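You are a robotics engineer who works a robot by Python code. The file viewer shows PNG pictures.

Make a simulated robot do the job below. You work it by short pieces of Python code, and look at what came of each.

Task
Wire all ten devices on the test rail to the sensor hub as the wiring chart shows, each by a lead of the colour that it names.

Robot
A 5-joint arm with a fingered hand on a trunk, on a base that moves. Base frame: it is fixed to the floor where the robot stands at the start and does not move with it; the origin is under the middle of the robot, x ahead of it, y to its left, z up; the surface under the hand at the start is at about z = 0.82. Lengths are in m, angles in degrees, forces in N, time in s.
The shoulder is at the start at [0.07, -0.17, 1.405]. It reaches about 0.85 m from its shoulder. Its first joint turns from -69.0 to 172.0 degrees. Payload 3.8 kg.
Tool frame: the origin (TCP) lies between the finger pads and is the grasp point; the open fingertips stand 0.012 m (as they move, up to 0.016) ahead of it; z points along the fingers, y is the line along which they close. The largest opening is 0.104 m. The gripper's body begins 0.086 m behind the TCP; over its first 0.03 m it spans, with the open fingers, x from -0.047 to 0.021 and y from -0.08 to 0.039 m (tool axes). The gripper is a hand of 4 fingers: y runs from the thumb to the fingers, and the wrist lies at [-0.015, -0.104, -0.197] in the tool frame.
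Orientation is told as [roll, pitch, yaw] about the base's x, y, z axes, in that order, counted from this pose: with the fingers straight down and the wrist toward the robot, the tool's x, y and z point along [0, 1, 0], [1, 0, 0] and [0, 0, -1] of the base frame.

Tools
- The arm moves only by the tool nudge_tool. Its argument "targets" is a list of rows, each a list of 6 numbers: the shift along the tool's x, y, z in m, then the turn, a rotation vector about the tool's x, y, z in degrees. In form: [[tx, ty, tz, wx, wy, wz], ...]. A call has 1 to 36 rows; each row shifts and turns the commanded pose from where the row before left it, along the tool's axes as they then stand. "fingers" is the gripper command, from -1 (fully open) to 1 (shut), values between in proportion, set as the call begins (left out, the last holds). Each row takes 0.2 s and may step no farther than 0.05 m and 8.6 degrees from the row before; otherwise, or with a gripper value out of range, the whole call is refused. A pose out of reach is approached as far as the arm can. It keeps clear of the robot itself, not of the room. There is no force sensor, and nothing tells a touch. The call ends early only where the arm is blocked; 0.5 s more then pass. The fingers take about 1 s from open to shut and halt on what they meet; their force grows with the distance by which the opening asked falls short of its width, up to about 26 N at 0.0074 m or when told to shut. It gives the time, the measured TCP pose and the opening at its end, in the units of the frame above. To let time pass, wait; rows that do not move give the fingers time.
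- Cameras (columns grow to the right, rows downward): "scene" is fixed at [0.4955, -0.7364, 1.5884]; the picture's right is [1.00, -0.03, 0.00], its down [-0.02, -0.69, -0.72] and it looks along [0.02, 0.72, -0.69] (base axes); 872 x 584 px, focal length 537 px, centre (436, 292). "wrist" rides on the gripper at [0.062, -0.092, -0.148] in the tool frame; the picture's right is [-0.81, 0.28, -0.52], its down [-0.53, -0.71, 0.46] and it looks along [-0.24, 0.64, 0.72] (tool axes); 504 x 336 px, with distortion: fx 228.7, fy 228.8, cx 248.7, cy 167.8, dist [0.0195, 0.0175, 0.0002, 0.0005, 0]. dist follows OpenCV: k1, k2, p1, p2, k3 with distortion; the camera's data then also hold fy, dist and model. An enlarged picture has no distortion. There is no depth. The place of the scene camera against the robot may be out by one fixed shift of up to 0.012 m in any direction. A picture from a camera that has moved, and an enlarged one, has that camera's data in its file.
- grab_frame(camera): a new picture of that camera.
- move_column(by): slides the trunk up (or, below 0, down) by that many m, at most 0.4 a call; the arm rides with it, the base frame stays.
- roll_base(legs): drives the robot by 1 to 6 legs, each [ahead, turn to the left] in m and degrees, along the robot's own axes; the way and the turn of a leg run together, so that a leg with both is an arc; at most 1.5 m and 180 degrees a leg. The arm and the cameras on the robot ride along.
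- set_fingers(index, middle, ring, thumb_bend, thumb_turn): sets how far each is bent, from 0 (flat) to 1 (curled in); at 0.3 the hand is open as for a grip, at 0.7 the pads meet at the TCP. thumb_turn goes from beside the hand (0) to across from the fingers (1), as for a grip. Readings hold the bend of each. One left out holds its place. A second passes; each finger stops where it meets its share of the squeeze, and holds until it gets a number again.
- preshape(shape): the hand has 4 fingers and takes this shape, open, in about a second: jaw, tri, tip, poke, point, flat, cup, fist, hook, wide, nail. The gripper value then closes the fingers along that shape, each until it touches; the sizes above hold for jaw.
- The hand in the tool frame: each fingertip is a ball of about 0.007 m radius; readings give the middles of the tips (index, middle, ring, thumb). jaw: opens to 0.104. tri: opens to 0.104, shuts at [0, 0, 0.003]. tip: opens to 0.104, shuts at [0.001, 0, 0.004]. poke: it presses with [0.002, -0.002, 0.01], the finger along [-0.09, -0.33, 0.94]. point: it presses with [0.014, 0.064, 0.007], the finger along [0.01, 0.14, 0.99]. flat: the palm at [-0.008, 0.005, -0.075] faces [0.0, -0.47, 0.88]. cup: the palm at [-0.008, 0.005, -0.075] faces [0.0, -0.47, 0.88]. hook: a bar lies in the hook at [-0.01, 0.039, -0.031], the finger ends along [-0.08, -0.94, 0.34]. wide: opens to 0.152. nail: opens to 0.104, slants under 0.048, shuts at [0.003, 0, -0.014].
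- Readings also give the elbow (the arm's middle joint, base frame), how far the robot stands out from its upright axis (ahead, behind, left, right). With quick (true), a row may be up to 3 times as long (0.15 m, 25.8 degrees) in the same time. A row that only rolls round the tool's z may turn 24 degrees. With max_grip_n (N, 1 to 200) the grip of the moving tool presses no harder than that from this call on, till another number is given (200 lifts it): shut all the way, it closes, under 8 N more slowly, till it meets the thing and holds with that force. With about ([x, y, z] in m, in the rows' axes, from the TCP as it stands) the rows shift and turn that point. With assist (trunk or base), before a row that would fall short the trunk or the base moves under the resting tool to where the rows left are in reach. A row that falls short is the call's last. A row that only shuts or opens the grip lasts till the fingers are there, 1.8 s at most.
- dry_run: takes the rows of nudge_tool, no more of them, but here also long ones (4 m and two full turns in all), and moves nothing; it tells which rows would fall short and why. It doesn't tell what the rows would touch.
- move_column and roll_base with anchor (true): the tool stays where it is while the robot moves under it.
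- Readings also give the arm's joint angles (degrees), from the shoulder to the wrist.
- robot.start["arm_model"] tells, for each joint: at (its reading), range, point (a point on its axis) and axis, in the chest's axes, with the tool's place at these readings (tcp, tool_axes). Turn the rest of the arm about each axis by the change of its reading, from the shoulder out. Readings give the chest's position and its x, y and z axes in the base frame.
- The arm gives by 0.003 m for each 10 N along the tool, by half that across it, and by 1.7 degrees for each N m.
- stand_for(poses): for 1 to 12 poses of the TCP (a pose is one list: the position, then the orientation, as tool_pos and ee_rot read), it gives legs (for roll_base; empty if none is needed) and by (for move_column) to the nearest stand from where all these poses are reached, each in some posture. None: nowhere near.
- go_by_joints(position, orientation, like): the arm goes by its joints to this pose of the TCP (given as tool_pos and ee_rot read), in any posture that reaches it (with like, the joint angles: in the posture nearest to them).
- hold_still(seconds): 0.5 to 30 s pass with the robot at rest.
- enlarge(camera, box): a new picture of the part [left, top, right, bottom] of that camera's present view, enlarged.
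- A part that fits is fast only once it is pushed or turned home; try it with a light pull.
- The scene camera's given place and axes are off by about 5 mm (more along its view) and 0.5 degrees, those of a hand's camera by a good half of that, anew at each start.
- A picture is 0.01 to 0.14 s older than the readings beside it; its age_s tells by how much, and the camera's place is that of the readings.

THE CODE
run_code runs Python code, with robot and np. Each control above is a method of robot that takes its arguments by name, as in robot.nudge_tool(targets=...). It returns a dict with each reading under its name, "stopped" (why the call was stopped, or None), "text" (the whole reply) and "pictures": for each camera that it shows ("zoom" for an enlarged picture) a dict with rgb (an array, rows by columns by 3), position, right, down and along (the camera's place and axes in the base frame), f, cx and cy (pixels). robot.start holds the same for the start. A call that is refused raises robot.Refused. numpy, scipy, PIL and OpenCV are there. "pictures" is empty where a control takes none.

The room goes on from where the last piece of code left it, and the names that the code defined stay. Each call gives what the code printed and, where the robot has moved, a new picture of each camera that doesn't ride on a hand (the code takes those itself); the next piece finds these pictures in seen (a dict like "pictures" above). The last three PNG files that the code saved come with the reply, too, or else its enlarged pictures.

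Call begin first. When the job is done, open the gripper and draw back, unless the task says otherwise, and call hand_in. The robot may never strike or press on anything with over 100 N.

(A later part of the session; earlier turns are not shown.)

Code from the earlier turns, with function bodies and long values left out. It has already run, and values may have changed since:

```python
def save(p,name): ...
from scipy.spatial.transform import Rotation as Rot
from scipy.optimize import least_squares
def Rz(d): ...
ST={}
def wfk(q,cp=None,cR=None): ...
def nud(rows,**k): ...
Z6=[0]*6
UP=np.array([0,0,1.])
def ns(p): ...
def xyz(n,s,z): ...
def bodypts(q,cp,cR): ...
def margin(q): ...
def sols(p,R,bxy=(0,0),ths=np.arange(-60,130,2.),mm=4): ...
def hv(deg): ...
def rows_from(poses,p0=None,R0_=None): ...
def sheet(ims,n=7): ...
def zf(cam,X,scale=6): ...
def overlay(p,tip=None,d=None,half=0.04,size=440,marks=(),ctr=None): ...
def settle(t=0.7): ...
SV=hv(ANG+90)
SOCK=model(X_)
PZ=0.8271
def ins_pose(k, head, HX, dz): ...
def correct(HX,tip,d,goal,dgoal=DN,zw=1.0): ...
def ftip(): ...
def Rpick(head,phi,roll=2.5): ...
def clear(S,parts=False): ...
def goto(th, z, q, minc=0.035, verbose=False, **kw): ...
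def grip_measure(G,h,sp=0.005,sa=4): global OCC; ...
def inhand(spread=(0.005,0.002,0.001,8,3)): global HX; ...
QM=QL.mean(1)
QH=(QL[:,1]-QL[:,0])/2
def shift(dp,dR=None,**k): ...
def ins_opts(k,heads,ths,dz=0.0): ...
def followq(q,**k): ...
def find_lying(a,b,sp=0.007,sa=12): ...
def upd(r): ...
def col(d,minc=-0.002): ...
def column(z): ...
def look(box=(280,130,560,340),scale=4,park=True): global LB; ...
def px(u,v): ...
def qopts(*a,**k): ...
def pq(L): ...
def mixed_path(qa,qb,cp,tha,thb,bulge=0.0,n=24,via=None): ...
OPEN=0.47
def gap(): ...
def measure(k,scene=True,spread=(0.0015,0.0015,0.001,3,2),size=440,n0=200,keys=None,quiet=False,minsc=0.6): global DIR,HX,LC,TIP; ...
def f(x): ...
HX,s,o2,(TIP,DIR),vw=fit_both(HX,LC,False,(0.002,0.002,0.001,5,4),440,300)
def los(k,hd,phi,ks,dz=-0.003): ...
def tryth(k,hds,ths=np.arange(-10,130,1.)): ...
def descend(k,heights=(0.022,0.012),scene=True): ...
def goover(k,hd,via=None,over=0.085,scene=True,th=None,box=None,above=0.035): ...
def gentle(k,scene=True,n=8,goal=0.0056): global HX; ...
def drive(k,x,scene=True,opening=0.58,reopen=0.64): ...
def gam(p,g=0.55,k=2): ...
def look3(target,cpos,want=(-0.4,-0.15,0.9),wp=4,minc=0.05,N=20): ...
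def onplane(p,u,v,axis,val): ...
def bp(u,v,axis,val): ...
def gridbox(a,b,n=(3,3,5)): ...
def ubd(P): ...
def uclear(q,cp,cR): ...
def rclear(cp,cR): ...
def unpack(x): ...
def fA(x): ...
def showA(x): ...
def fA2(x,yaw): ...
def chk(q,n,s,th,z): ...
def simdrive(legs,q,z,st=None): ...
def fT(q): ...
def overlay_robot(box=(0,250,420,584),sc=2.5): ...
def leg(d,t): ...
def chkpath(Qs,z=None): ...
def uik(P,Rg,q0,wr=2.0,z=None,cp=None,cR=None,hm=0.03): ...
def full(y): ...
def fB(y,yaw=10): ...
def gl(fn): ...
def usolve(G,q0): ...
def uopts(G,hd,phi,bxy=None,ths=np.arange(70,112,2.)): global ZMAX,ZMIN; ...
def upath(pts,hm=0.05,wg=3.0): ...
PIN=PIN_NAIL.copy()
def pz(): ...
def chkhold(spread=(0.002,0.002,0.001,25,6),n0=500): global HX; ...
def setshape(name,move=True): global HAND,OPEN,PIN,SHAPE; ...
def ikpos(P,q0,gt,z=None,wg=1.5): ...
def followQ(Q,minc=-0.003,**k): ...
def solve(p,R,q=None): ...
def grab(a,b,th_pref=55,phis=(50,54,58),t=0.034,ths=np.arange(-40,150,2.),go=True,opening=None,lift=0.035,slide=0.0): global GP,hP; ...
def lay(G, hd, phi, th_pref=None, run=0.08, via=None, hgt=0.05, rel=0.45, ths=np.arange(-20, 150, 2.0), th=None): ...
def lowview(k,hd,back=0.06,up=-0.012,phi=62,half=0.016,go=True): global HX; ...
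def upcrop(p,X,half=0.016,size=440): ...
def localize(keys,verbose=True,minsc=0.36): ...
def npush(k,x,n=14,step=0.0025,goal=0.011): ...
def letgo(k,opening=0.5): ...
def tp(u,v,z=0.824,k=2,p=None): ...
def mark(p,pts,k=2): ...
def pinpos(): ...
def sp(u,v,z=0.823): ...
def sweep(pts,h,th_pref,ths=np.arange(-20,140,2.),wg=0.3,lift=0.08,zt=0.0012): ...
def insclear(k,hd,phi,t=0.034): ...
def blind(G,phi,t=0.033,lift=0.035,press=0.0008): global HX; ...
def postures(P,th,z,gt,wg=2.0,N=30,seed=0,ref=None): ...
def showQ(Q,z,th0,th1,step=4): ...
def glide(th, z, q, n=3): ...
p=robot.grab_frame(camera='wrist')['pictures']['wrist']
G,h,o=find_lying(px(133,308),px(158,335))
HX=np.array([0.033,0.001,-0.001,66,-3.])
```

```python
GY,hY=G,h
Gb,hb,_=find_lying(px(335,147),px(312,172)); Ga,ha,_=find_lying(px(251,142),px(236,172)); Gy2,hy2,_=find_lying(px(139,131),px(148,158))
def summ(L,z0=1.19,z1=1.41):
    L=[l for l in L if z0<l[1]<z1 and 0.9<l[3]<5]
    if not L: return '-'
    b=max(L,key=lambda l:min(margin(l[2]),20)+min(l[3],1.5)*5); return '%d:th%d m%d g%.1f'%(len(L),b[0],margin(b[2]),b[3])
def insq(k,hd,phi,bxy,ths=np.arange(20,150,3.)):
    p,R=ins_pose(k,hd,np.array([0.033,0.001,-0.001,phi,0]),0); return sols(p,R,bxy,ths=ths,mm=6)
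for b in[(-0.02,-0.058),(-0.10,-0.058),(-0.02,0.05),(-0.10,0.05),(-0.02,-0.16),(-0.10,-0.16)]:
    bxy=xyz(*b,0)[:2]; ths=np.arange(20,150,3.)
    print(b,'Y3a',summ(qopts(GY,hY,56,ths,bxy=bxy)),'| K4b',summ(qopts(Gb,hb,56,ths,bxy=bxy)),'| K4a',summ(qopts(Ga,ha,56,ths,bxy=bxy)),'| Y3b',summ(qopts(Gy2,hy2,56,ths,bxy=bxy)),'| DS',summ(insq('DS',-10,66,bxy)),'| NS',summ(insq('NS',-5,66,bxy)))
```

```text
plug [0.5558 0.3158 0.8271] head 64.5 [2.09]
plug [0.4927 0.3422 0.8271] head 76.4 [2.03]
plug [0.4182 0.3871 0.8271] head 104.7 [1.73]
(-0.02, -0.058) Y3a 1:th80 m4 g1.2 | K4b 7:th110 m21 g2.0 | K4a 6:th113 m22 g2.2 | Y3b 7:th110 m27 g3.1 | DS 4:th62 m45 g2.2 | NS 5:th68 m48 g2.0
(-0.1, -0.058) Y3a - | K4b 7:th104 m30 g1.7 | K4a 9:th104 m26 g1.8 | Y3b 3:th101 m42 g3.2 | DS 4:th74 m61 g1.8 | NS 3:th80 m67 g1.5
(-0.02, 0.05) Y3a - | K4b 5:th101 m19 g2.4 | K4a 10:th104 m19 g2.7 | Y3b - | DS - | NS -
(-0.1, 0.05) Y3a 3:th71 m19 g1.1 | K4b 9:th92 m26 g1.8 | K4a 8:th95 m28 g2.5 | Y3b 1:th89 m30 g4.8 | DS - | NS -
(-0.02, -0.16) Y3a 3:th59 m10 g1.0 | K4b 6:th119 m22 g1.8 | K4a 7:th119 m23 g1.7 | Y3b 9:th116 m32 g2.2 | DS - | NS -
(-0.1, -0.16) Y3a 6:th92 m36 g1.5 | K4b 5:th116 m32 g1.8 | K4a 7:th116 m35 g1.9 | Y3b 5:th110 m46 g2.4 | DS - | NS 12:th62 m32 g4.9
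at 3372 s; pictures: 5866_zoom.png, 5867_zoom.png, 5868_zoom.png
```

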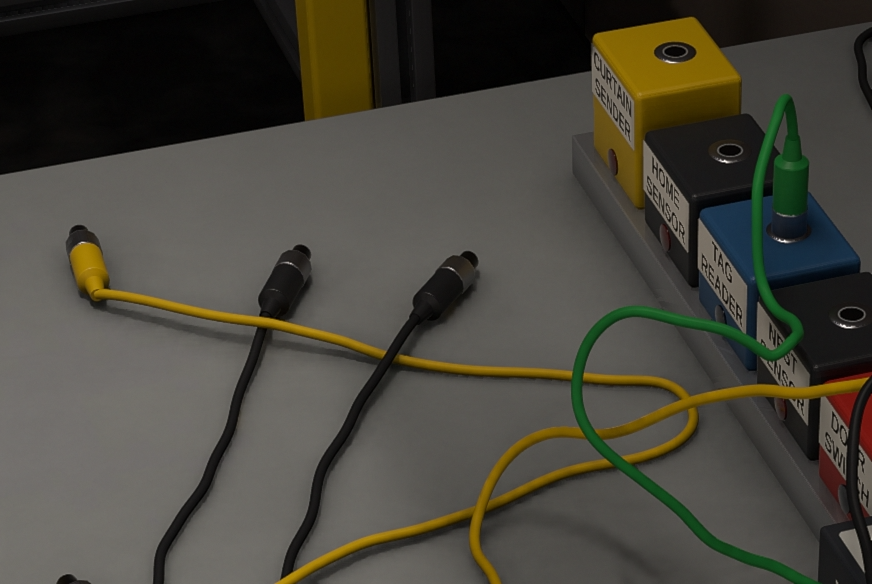

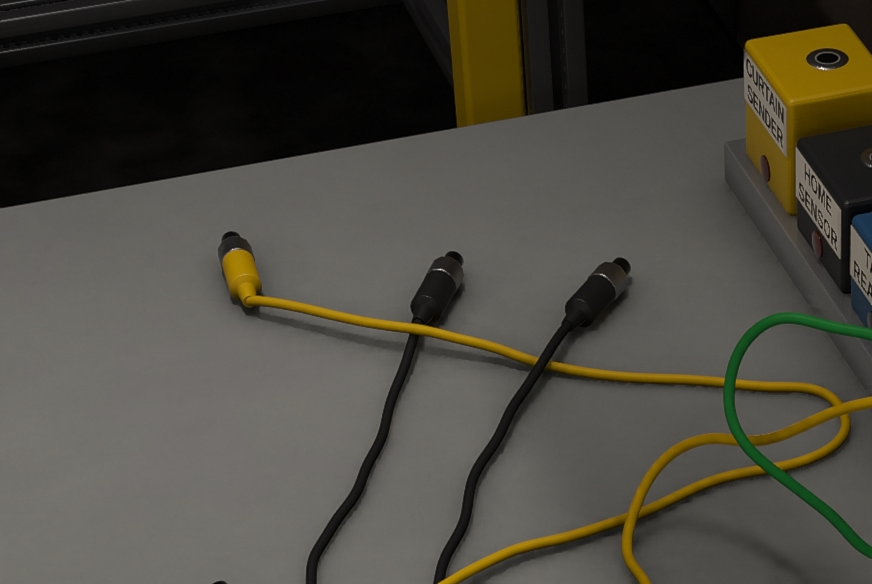

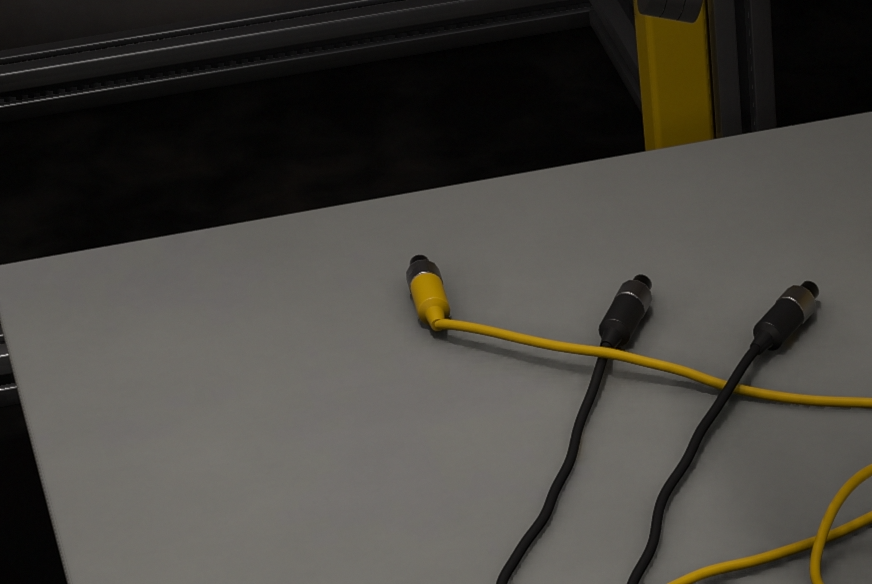

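```python
def softq(P,R,q0,z=None,th=None,wo=1.0):
    cp=np.r_[ST['cp'][:2],ST['cp'][2] if z is None else z]; cR=ST['cR'] if th is None else Rz(th)
    def f(q):
        p,R1=wfk(q,cp,cR); return np.r_[(p+R1@PIN-P)*3000,Rot.from_matrix(R1@R.T).as_rotvec()*10*wo,np.maximum(np.abs(q-QM)-(QH-4),0),(q-q0)*0.003]
    q=least_squares(f,q0,method='lm').x; p,R1=wfk(q,cp,cR); return q,np.degrees(Rot.from_matrix(R1@R.T).as_rotvec())
def softshift(dp,R=None):
    p0,R0_=wfk(ST['q']); q,e=softq(p0+R0_@PIN+dp,R0_ if R is None else R,ST['q'].copy()); n=max(1,int(np.ceil(np.abs(q-ST['q']).max()/2.5))); assert n<20
    nud(rows_from([wfk(ST['q']+(q-ST['q'])*t) for t in np.linspace(0,1,n+1)[1:]],p0,R0_))
def softpick(G,h,phi,th,z,q,t=0.033,lift=0.035,minsc=0.7):
    global HX
    R=Rpick(h,phi); nud([Z6],fingers=OPEN); goto(th,min(z+0.08,1.48),q); q,e=softq(G,R,q,z); print(' attitude error',np.round(ns(e),1),np.round(q)); assert np.linalg.norm(e)<8
    if np.abs(q-ST['q']).max()>0.4: followq(q,minc=0.01)
    column(z+0.019); settle(0.5); ims=[]
    for i in range(2):
        G,h,s,o,pt,Rt=grip_measure(G,h,sp=0.006 if i==0 else 0.003,sa=8 if i==0 else 2); ims+=o
        if s[0]<minsc: save(sheet(ims,len(ims)),'/tmp/a.png'); raise RuntimeError(('fit',s))
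        dp=G+(0.033-t)*hv(h)-(pt+Rt@PIN); print(' pick offset',np.round(ns(dp)*1000,1),'head %.1f'%h,s)
        if np.linalg.norm(dp[:2])>0.0008: softshift(dp*[1,1,0])
        col(dp[2]+0.006 if i==0 else (dp[2]-0.006)/2-0.001); settle(0.5)
    nud([Z6],fingers=1,max_grip_n=5 if SHAPE=='nail' else 11); col(0.008); col(lift-0.008); settle(0.5); HX=np.array([t,0.0025,0,phi,0.]); o=ims[:1]+inhand()
    if SHAPE=='nail' and gap()>19: nud([Z6],fingers=1,max_grip_n=9); o=o+chkhold(spread=(0.002,0.003,0.001,8,6),n0=400)
    save(sheet(o,len(o)),'/tmp/a.png'); assert gap()>19
q0=np.array([-29,16,115,-40,71.])
for z in(1.25,1.28,1.31,1.34):
    q,e=softq(GY,Rpick(hY,56),q0,z,76.5); print(z,np.round(q),np.round(e,1),margin(q),clear(bodypts(q,np.r_[ST['cp'][:2],z],Rz(76.5)))[2:].min())
q,e=softq(GY,Rpick(hY,56),q0,1.31,76.5); softpick(GY,hY,56,76.5,1.31,q)
```

```text
1.25 [-30.  22. 130. -55.  76.] [ 0.1 -0.4 -0.3] 13.874038302966852 0.006483439530092847
1.28 [-30.  19. 124. -49.  74.] [0. 0. 0.] 19.674941155092498 0.006714344859788899
1.31 [-29.  17. 118. -43.  72.] [-0.1  0.3  0.2] 25.779505797062257 0.006837967435020086
1.34 [-28.  15. 112. -38.  70.] [-0.1  0.4  0.4] 32.22243919135241 0.0067469307423451245
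 attitude error [0.  0.3 0.3] [-29.  17. 118. -43.  72.]
 pick offset [ -1.   -0.5 -17.8] head 122.1 [1.3]
 pick offset [ 1.4  1.6 -8.1] head 122.9 [1.74]
HX [34.6  3.1  0.4 39.2 11.3] [0.52] open 0.0133 [  3.2  13.8 -13.6   3.3 -11.8 -15.5]
  hold [36.5  5.5  0.7 30.   2. ] [1.45] w 5.8 gap 25.6 [  3.2  13.8 -13.6   3.3 -11.8 -15.5]
at 3388 s; pictures: scene, a.png
```

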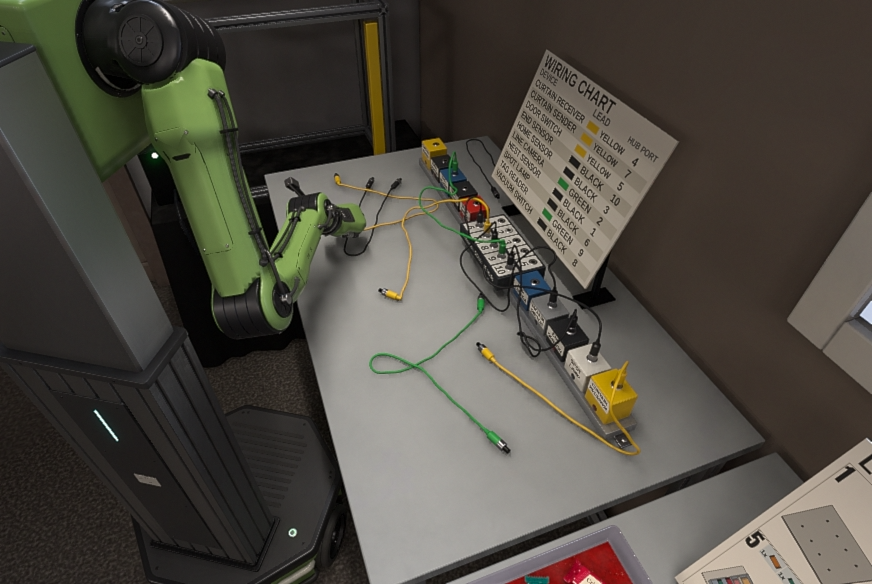

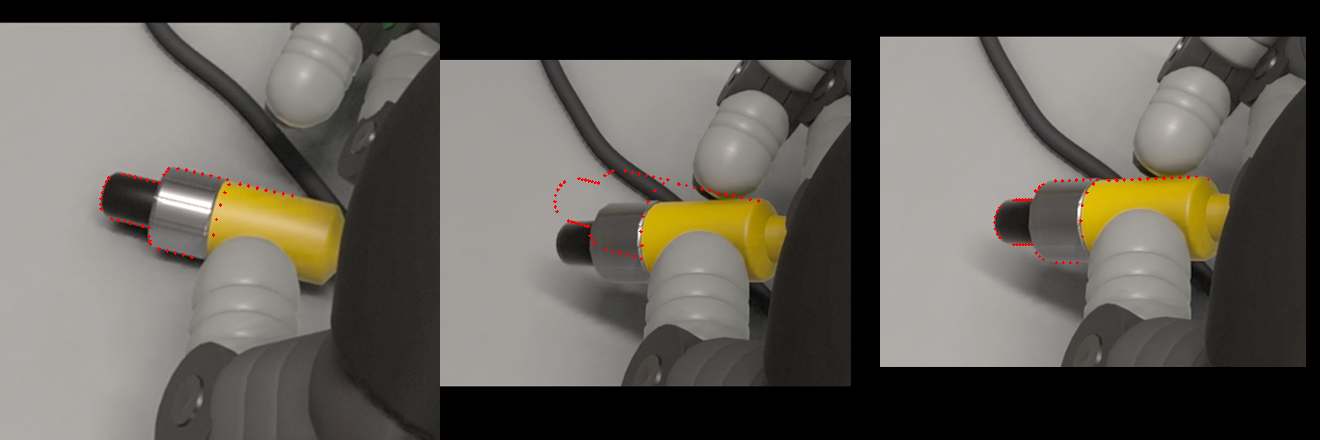

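```python
p=zf('wrist',pinpos(),2.0); i0=mark(p,[],k=2); col(-0.018); col(-0.012); nud([Z6]*3,fingers=0.45); col(0.03); settle(0.5)
p=zf('wrist',pinpos()-UP*0.03,2.0); save(np.vstack([i0,mark(p,[],k=2)]),'/tmp/a.png')
```

```text
at 3393 s; pictures: scene, a.png
```

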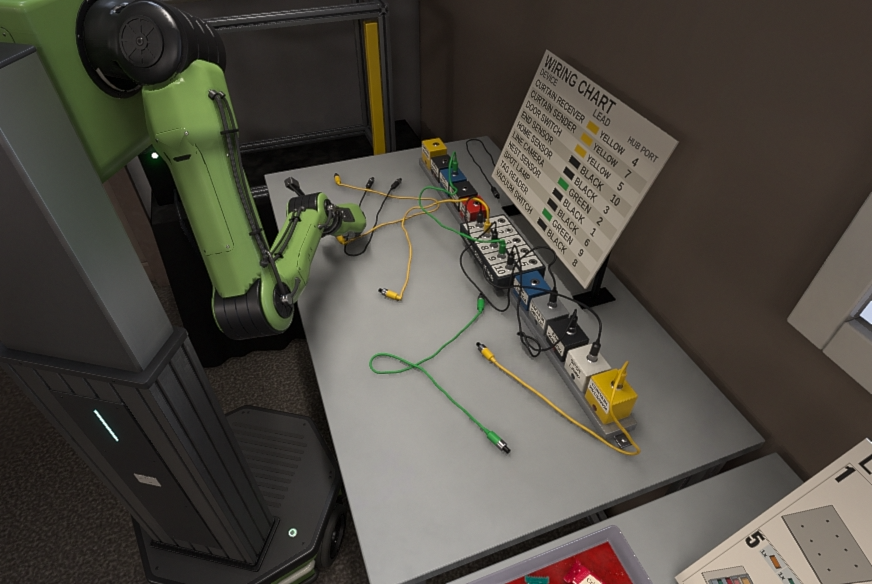

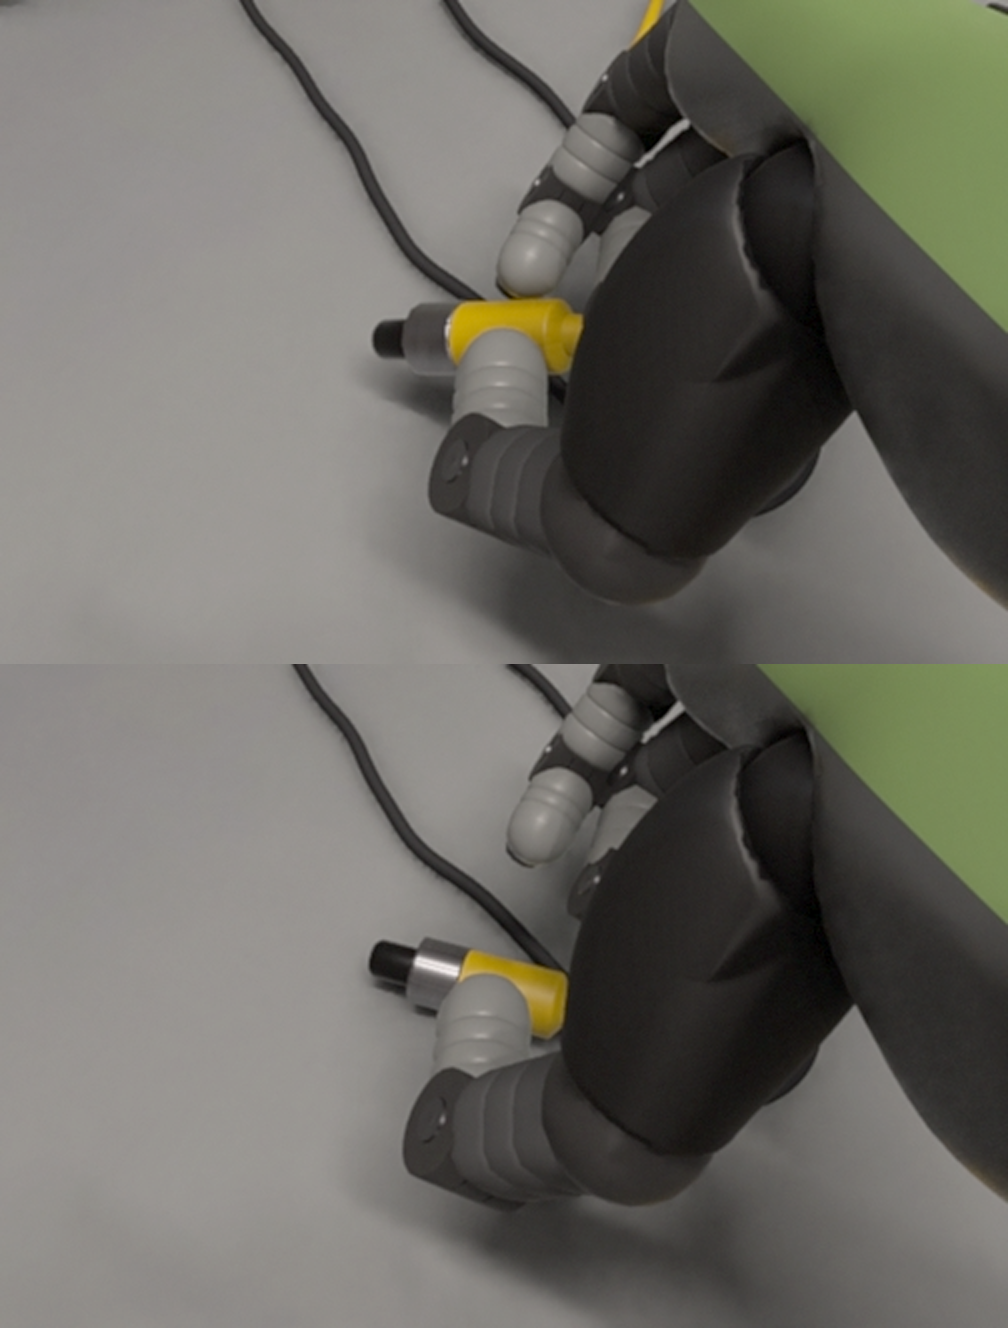

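```python
G,h,s,o,pt,Rt=grip_measure(GY,hY,sp=0.008,sa=12); print(ns(G),h,s); assert s[0]>0.7
y=ST['R'][:,1]*[1,1,0]; dp=G+0.002*hv(h)-y*0.002-(pt+Rt@PIN); nud([Z6],fingers=0.54); softshift(dp*[1,1,0]); col(dp[2]+0.006); settle(0.5); col(-0.0065); nud([Z6],fingers=1,max_grip_n=5); col(0.004); print(gap(),ftip())
for i in range(3): softshift(-y*0.012+hv(h)*0.003)
settle(0.5); col(-0.003); nud([Z6]*3,fingers=OPEN); col(0.019); settle(0.5)
G,h,s,o,pt,Rt=grip_measure(np.r_[pinpos()[:2],PZ],h,sp=0.010,sa=15); print(ns(G),h,s); p=zf('wrist',pinpos()-UP*0.02,2.0); save(mark(p,[],k=2),'/tmp/a.png'); save(o[0],'/tmp/b.png')
```

```text
[0.3658 0.1389 0.8271] 119.4126678224096 [1.23]
25.8 [  2.3  13.  -14.2   3.1 -12.8 -14.7]
[0.3294 0.1393 0.8271] 128.34921732715696 [1.34]
at 3405 s; pictures: scene, a.png, b.png
```

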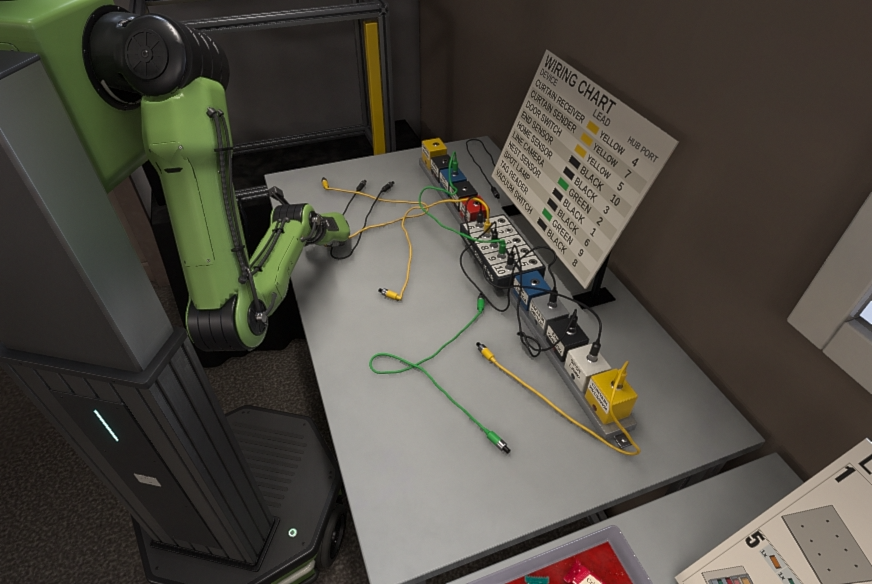

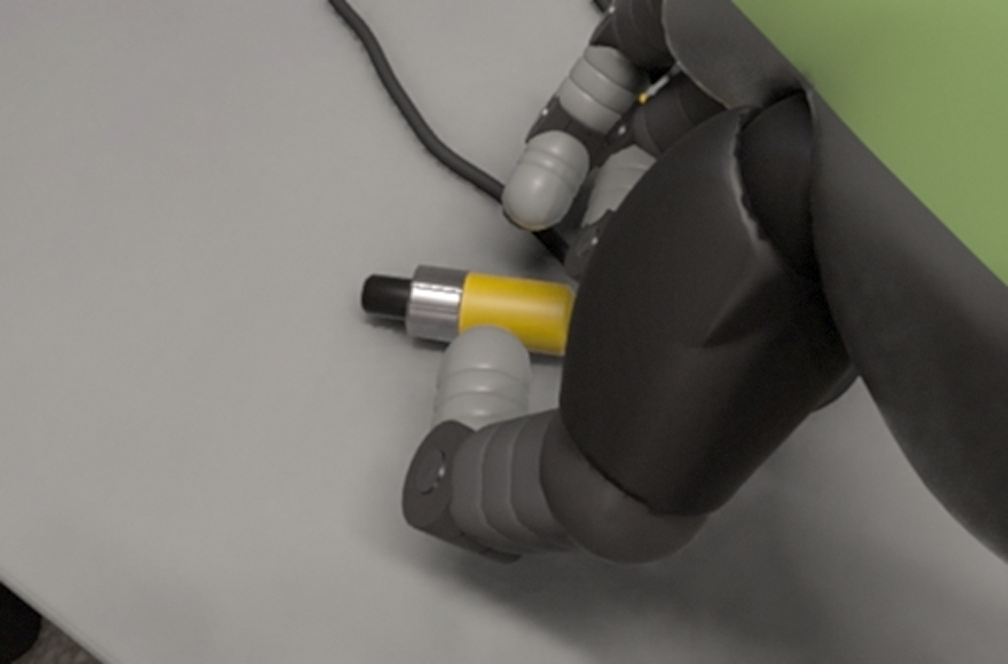

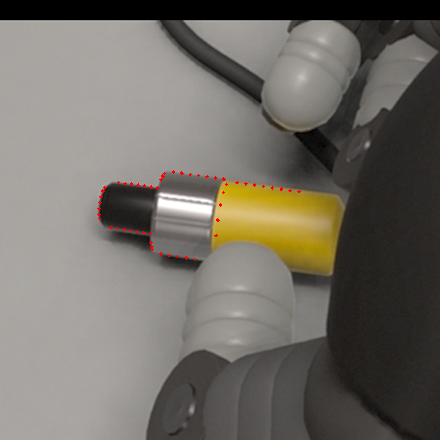

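```python
for uv in[(440,150),(500,190),(545,240),(565,258)]:
    X=xyz(*onplane(p,uv[0]/2,uv[1]/2,2,0.822))-G; print(uv,'along %.1f lateral %.1f'%(X@hv(h)*1000,X@hv(h-90)*1000))
print(ftip())
for z in(1.25,1.28,1.31,1.34):
  for th in(76.5,80):
    q,e=softq(G,Rpick(h,56),ST['q'].copy(),z,th); print(z,th,np.round(q),np.round(e,1),round(margin(q)))
```

```text
(440, 150) along 26.7 lateral 43.4
(500, 190) along 10.0 lateral 33.8
(545, 240) along -2.4 lateral 21.8
(565, 258) along -7.5 lateral 17.9
[  1.9  20.1 -13.9   1.9 -21.3 -14.8]
1.25 76.5 [-33.  15. 132. -53.  65.] [ 0.5 -1.8 -1.8] 12
1.25 80 [-36.  22. 133. -51.  75.] [ 0.2 -0.3 -0.3] 11
1.28 76.5 [-33.  13. 127. -47.  63.] [ 0.3 -1.6 -1.7] 17
1.28 80 [-35.  19. 127. -45.  72.] [ 0.1 -0.1 -0.1] 17
1.31 76.5 [-32.  12. 120. -42.  62.] [ 0.2 -1.5 -1.6] 24
1.31 80 [-35.  17. 121. -40.  70.] [ 0. -0. -0.] 23
1.34 76.5 [-31.  10. 114. -36.  61.] [ 0.1 -1.5 -1.5] 30
1.34 80 [-33.  15. 114. -35.  68.] [ 0. -0. -0.] 30
at 3405 s; pictures: none, as the robot has not moved
```

```python
G,h,s,o,pt,Rt=grip_measure(G,h,sp=0.003,sa=4); R=Rpick(h,56); dp=G+0.014*hv(h)-(pt+Rt@PIN); softshift(dp*[1,1,0],R); settle(0.5); col(dp[2]+0.006); settle(0.5)
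G,h,s,o,pt,Rt=grip_measure(G,h,sp=0.003,sa=3); dp=G+0.014*hv(h)-(pt+Rt@PIN); print(np.round(ns(dp)*1000,1),s); col(dp[2]+0.0003); settle(0.5)
for i in range(4): softshift(-hv(h)*0.004+dp*[1,1,0]/4)
softshift(hv(h)*0.002); settle(0.5); G,h,s,o,pt,Rt=grip_measure(G,h,sp=0.003,sa=3); dp=G-(pt+Rt@PIN); print(np.round(ns(dp)*1000,1),s); i0=o[0]
if np.linalg.norm(dp[:2])>0.001: softshift(dp*[1,1,0])
col(min(dp[2],0)-0.0007); nud([Z6],fingers=1,max_grip_n=5); col(0.008); col(0.027); settle(0.5); HX=np.array([0.033,0.0025,0,62,0.]); o=[i0]+inhand()
nud([Z6],fingers=1,max_grip_n=9); o=o+chkhold(spread=(0.002,0.003,0.001,8,6),n0=400); save(sheet(o,len(o)),'/tmp/a.png')
```

```text
[-0.9 -0.  -6.5] [1.03]
[-3.9 -0.  -2.8] [1.58]
HX [35.3 -0.8 -2.3 71.2  0.9] [0.26] open 0.0 [  3.9   4.3 -12.9   3.   -8.7 -14.5]
  hold [35.8  1.2 -2.6 83.  -1.1] [0.28] w -0.4 gap 10.0 [  6.    3.  -14.    3.2  -7.  -14.9]
at 3423 s; pictures: scene, a.png
```

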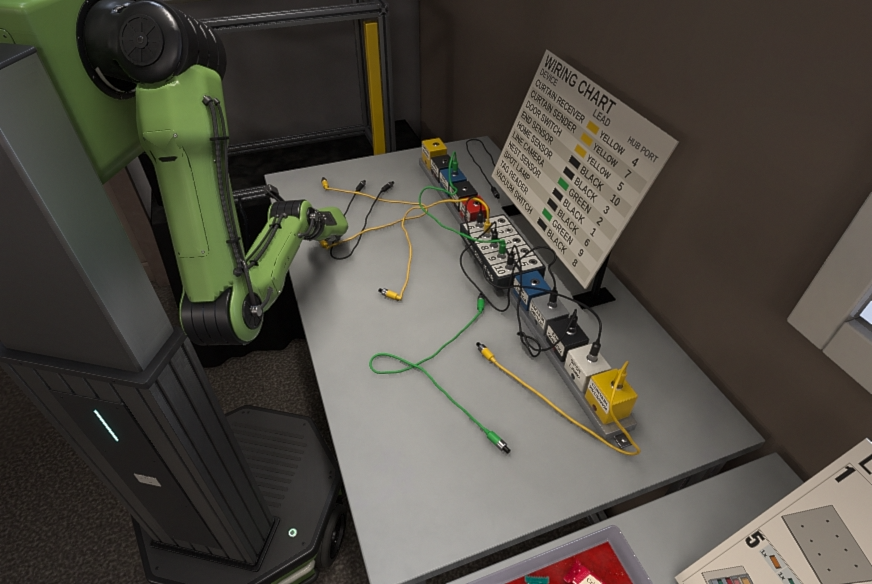

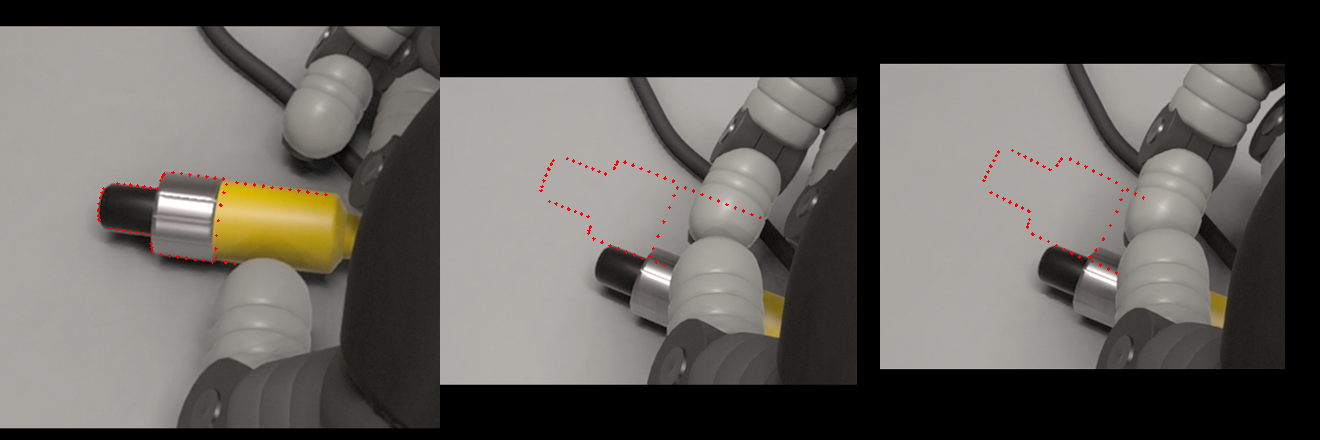

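```python
nud([Z6]*2,fingers=OPEN); col(-0.014); settle(0.5)
def fine(G,h,t=0.033,it=5):
    for i in range(it):
        G,h,s,o,pt,Rt=grip_measure(G,h,sp=0.006 if i==0 else 0.003,sa=10 if i==0 else 3); assert s[0]>0.7; dp=G+(0.033-t)*hv(h)-(pt+Rt@PIN); print(' offset',np.round(ns(dp)*1000,1),'head %.1f'%h,s)
        if np.linalg.norm(dp[:2])<0.0013 and dp[2]>-0.0085: break
        if np.linalg.norm(dp[:2])>0.0009: softshift(dp*[1,1,0]*0.9); settle(0.5)
        dz=PZ+0.0065-pinpos()[2]
        if abs(dz)>0.001: col(dz); settle(0.5)
    return G,h,dp,o
G,h,dp,o=fine(G,h); p=zf('wrist',pinpos(),2.5); save(mark(p,[pinpos()+ST['R'][:,1]*0.019+UP*(0.822-pinpos()[2])],k=2),'/tmp/a.png'); print(ns(pinpos()))
```

```text
offset [  0.7  -1.4 -17.4] head 118.3 [1.29]
 offset [ 0.4 -1.3 -4.6] head 118.5 [1.62]
 offset [ 0.6  1.6 -5.5] head 117.5 [1.75]
 offset [-0.1  0.3 -5.5] head 117.1 [1.66]
[0.3259 0.1377 0.833 ]
at 3431 s; pictures: scene, a.png
```

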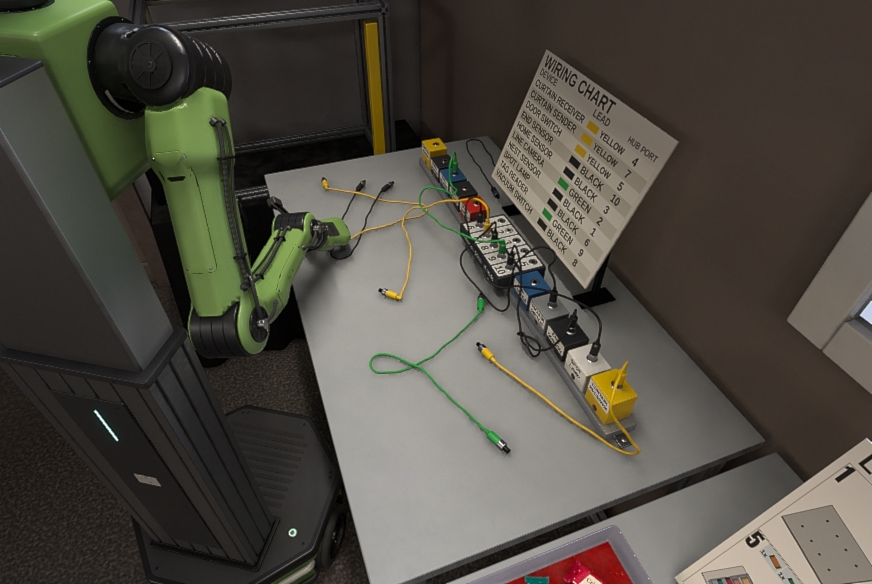

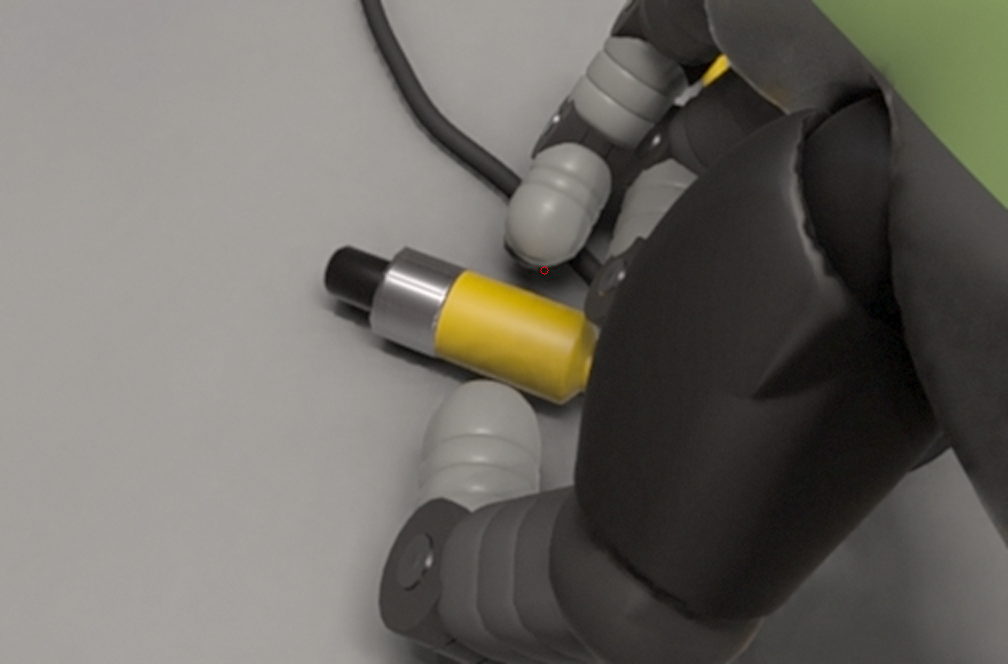

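```python
nud([Z6]*2,fingers=0.58); settle(0.5); print(ftip(),ns(pinpos())); col(PZ-0.0008-pinpos()[2]); settle(0.5); print(ns(pinpos()))
nud([Z6],fingers=1,max_grip_n=5); print(ftip()); col(0.008); col(0.027); settle(0.5); HX=np.array([0.033,0.0025,0,62,0.]); o=inhand()
if gap()>19: nud([Z6],fingers=1,max_grip_n=9); o=o+chkhold(spread=(0.002,0.003,0.001,12,6),n0=400)
save(sheet(o,len(o)),'/tmp/a.png')
```

```text
[  1.5  18.6 -13.    2.3 -18.  -15.1] [0.3259 0.1377 0.833 ]
[0.3281 0.1393 0.8281]
[  2.7  12.2 -14.    2.8 -14.1 -14.4]
HX [32.6  2.2  0.5 59.2  4.7] [1.83] open 0.0104 [  3.3  11.8 -12.5   2.5 -13.9 -15.4]
  hold [32.9  2.2  0.5 60.   4.9] [1.79] w 0.9 gap 25.8 [  3.2  12.3 -13.9   3.1 -13.5 -15.3]
at 3439 s; pictures: scene, a.png
```

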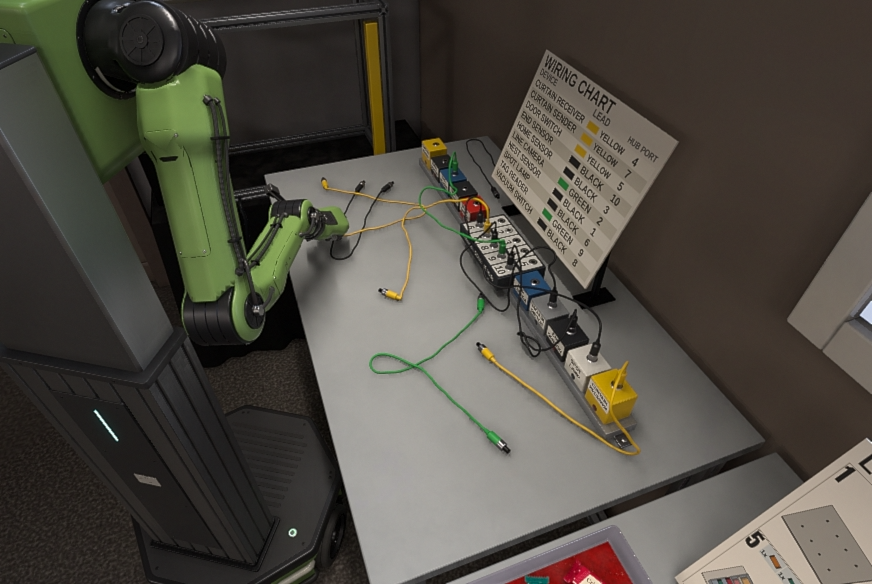

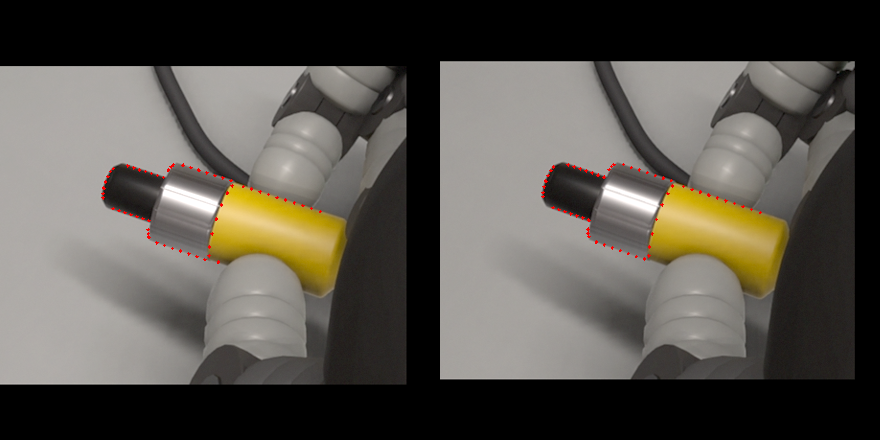

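```python
for hd in(-20,-15,-10,-5):
    L=ins_opts('DS',[hd],np.arange(40,100,2.))
    print(hd,[(int(o['th']),float(round(o['z'],2)),int(margin(o['q'])),float(round(o['g'],1)),round(o['c']*1000)) for o in L])
o=ins_opts('DS',[-10],[62])[0]; print(np.round(o['q']),np.round(ST['q']))
Q=mixed_path(ST['q'].copy(),o['q'],np.r_[ST['cp'][:2],1.42],ST['th'],62,0,24); showQ(Q,1.42,ST['th'],62)
```

```text
-20 []
-15 [(78, 1.18, 20, 4.9, 15), (80, 1.19, 26, 3.6, 15), (80, 1.22, 34, 4.4, 15)]
-10 [(60, 1.38, 39, 1.1, 11), (62, 1.36, 42, 1.5, 11), (64, 1.34, 46, 2.0, 12), (66, 1.33, 49, 2.2, 11), (68, 1.32, 52, 2.6, 11), (70, 1.31, 49, 2.8, 11), (72, 1.29, 47, 3.0, 11), (74, 1.28, 44, 3.0, 11), (76, 1.27, 41, 2.8, 11), (78, 1.25, 38, 2.2, 11)]
-5 [(72, 1.38, 55, 0.9, 8), (74, 1.34, 55, 1.2, 8), (76, 1.31, 48, 1.2, 8), (78, 1.19, 32, 1.0, 8)]
[ 11.  20.  80. -30. -53.] [-32.  11. 121. -42.  62.]
   0 77 [0.32 0.14 0.92] [-32.  11. 121. -42.  62.] g [-0.55  0.02  0.84] x [-0.2  0.8  0.5] clear 0.11
   4 74 [0.39 0.14 0.93] [-27.  18. 118. -40.  42.] g [-0.3  -0.21  0.93] x [-0.6  0.8  0.3] clear 0.12
   8 72 [0.45 0.13 0.94] [-21.  21. 114. -38.  23.] g [ 0.02 -0.32  0.95] x [-0.7  0.7 -0. ] clear 0.12
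   12 69 [0.51 0.12 0.95] [-15.  23. 109. -37.   4.] g [ 0.32 -0.32  0.89] x [-0.8  0.6 -0.3] clear 0.13
   16 67 [0.57 0.11 0.96] [ -7.  22. 101. -35. -15.] g [ 0.58 -0.24  0.78] x [-0.7  0.4 -0.6] clear 0.11
   20 64 [0.63 0.1  0.96] [  1.  21.  92. -32. -34.] g [ 0.76 -0.1   0.64] x [-0.6  0.2 -0.8] clear 0.07
   24 62 [0.69 0.09 0.97] [ 11.  20.  80. -30. -53.] g [0.86 0.09 0.5 ] x [-0.5  0.  -0.9] clear 0.06
at 3439 s; pictures: none, as the robot has not moved
```

```python
o=goover('DS',-10,th=66,over=0.13,above=0.08,box=(390,130,560,290))
p=robot.grab_frame(camera='wrist')['pictures']['wrist']; save(mark(p,[SOCK['DS']],k=2),'/tmp/c.png')
```

```text
transit: zc 1.461 turns 1 clear 0.096 far 0.00 n 0.32..0.69 s 0.07..0.17 z 0.97..1.04
  loc n 4
HX [32.1  0.4 -0.5 63.4  3. ] [1.58, 1.03] | tip-sock n,s,z [-2.4 -2.8 79.5] tilt [-3.7 -1.5] gap 25.8
w -0.3 gap 25.8 [  2.7  11.9 -13.1   1.4 -13.9 -14.5]
at 3452 s; pictures: scene, b.png, a.png, c.png
```

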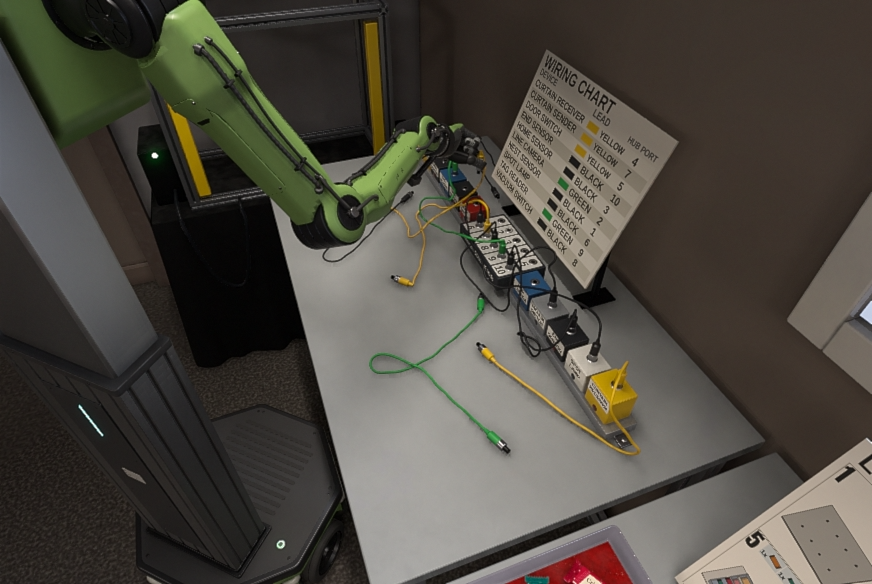

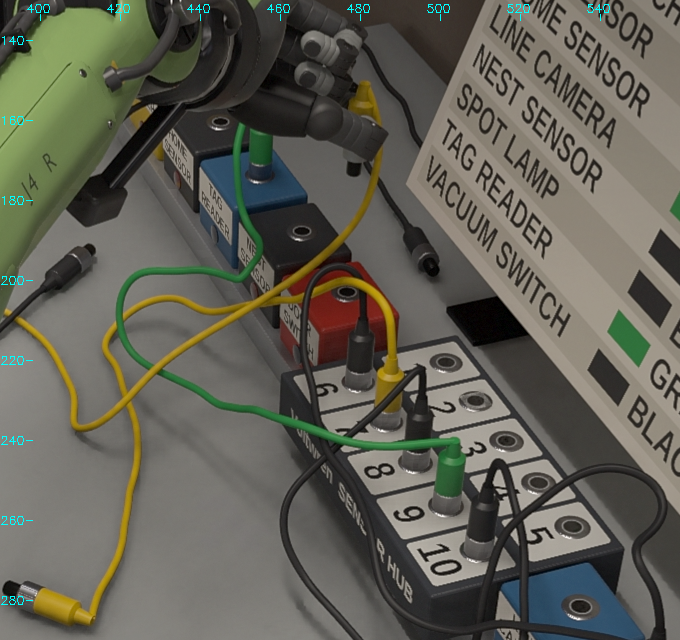

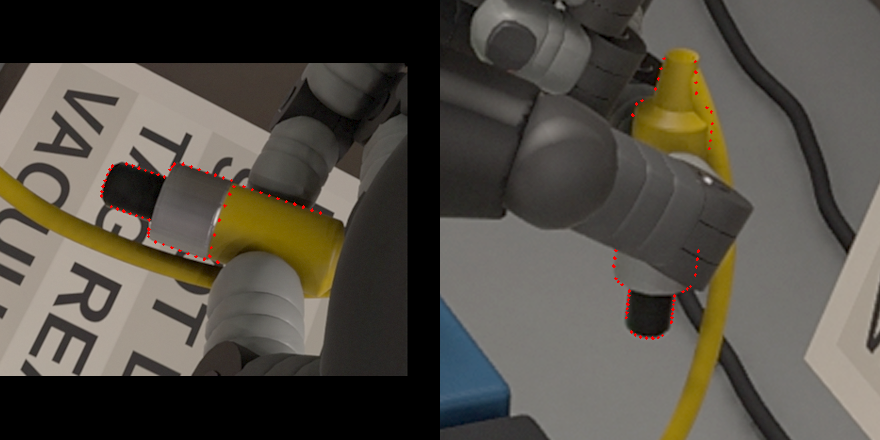

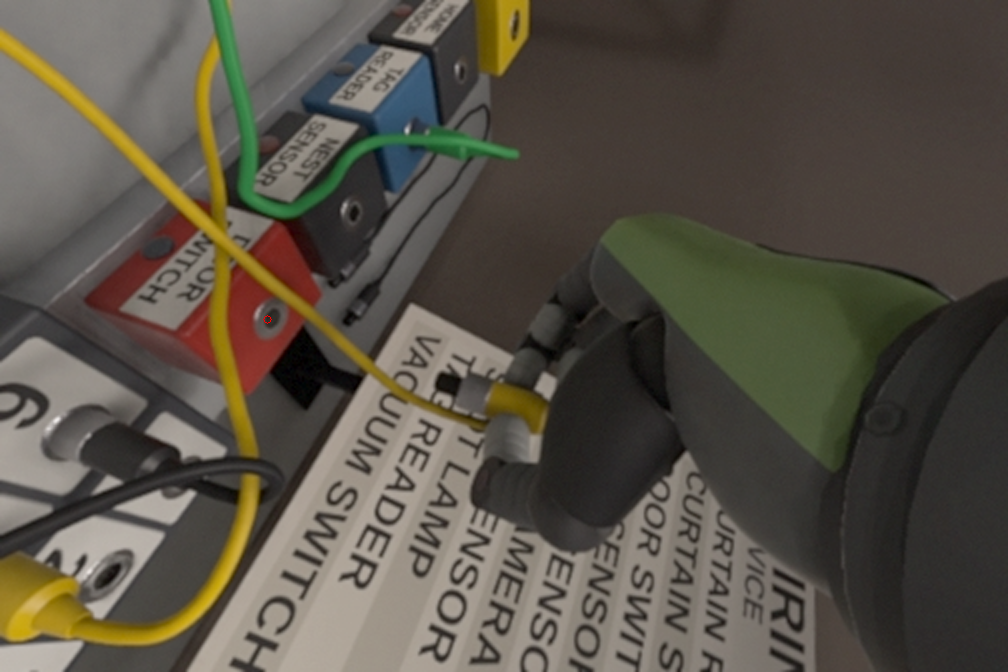

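```python
def duo(k,half=0.075,size=700,name='/tmp/a.png',dz=0.02):
    X=SOCK[k]+UP*dz; ims=[overlay(zf(c,X,z),ctr=X,half=half,size=size,marks=[SOCK[k]]) for c,z in(('wrist',1.8),('scene',6))]; save(np.hstack(ims),name)
shift(SV*0.02); col(-0.04); settle(0.5); o=measure('DS',quiet=True); duo('DS')
```

```text
HX [31.9  0.6 -0.4 64.5  2.6] [1.74, 1.17] | tip-sock n,s,z [-2.4 16.9 39.2] tilt [-4.8 -1.7] gap 25.9
at 3455 s; pictures: scene, a.png
```

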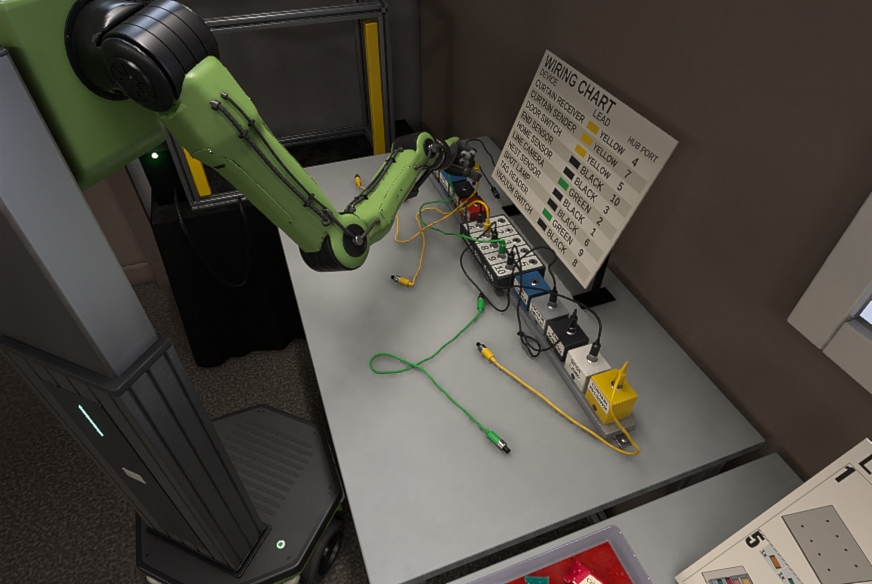

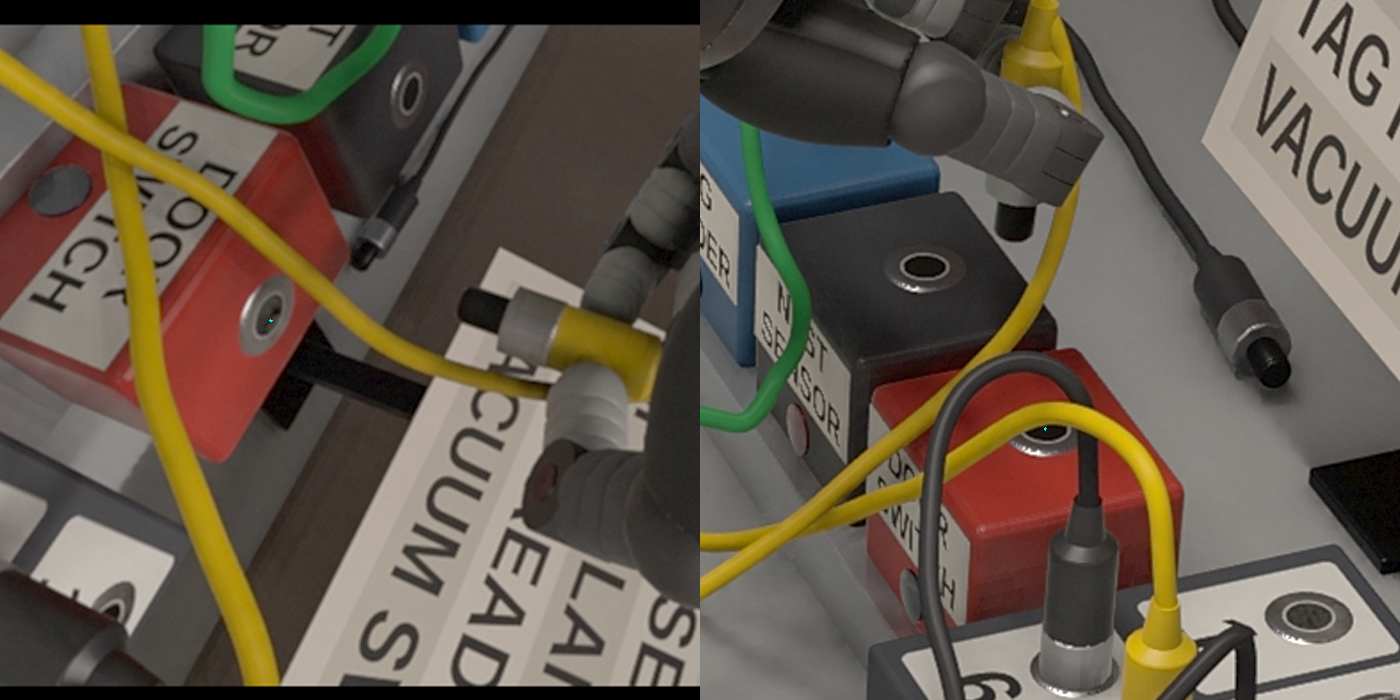

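```python
shift(SV*0.006); col(-0.027); settle(0.5); o=measure('DS',quiet=True); duo('DS',name='/tmp/b.png',half=0.06)
correct(HX,TIP,DIR,SOCK['DS']+UP*0.011); o=measure('DS',quiet=True); duo('DS',half=0.06)
```

```text
HX [32.2  1.3  0.1 65.5  2.3] [1.19, 0.72] | tip-sock n,s,z [-3.2 23.3 11.4] tilt [-6.  -1.9] gap 25.9
HX [32.3  2.   0.5 62.2  5.1] [1.21, 0.43] | tip-sock n,s,z [ 4.   1.7 12.2] tilt [3.5 2.8] gap 25.9
at 3462 s; pictures: scene, b.png, a.png
```

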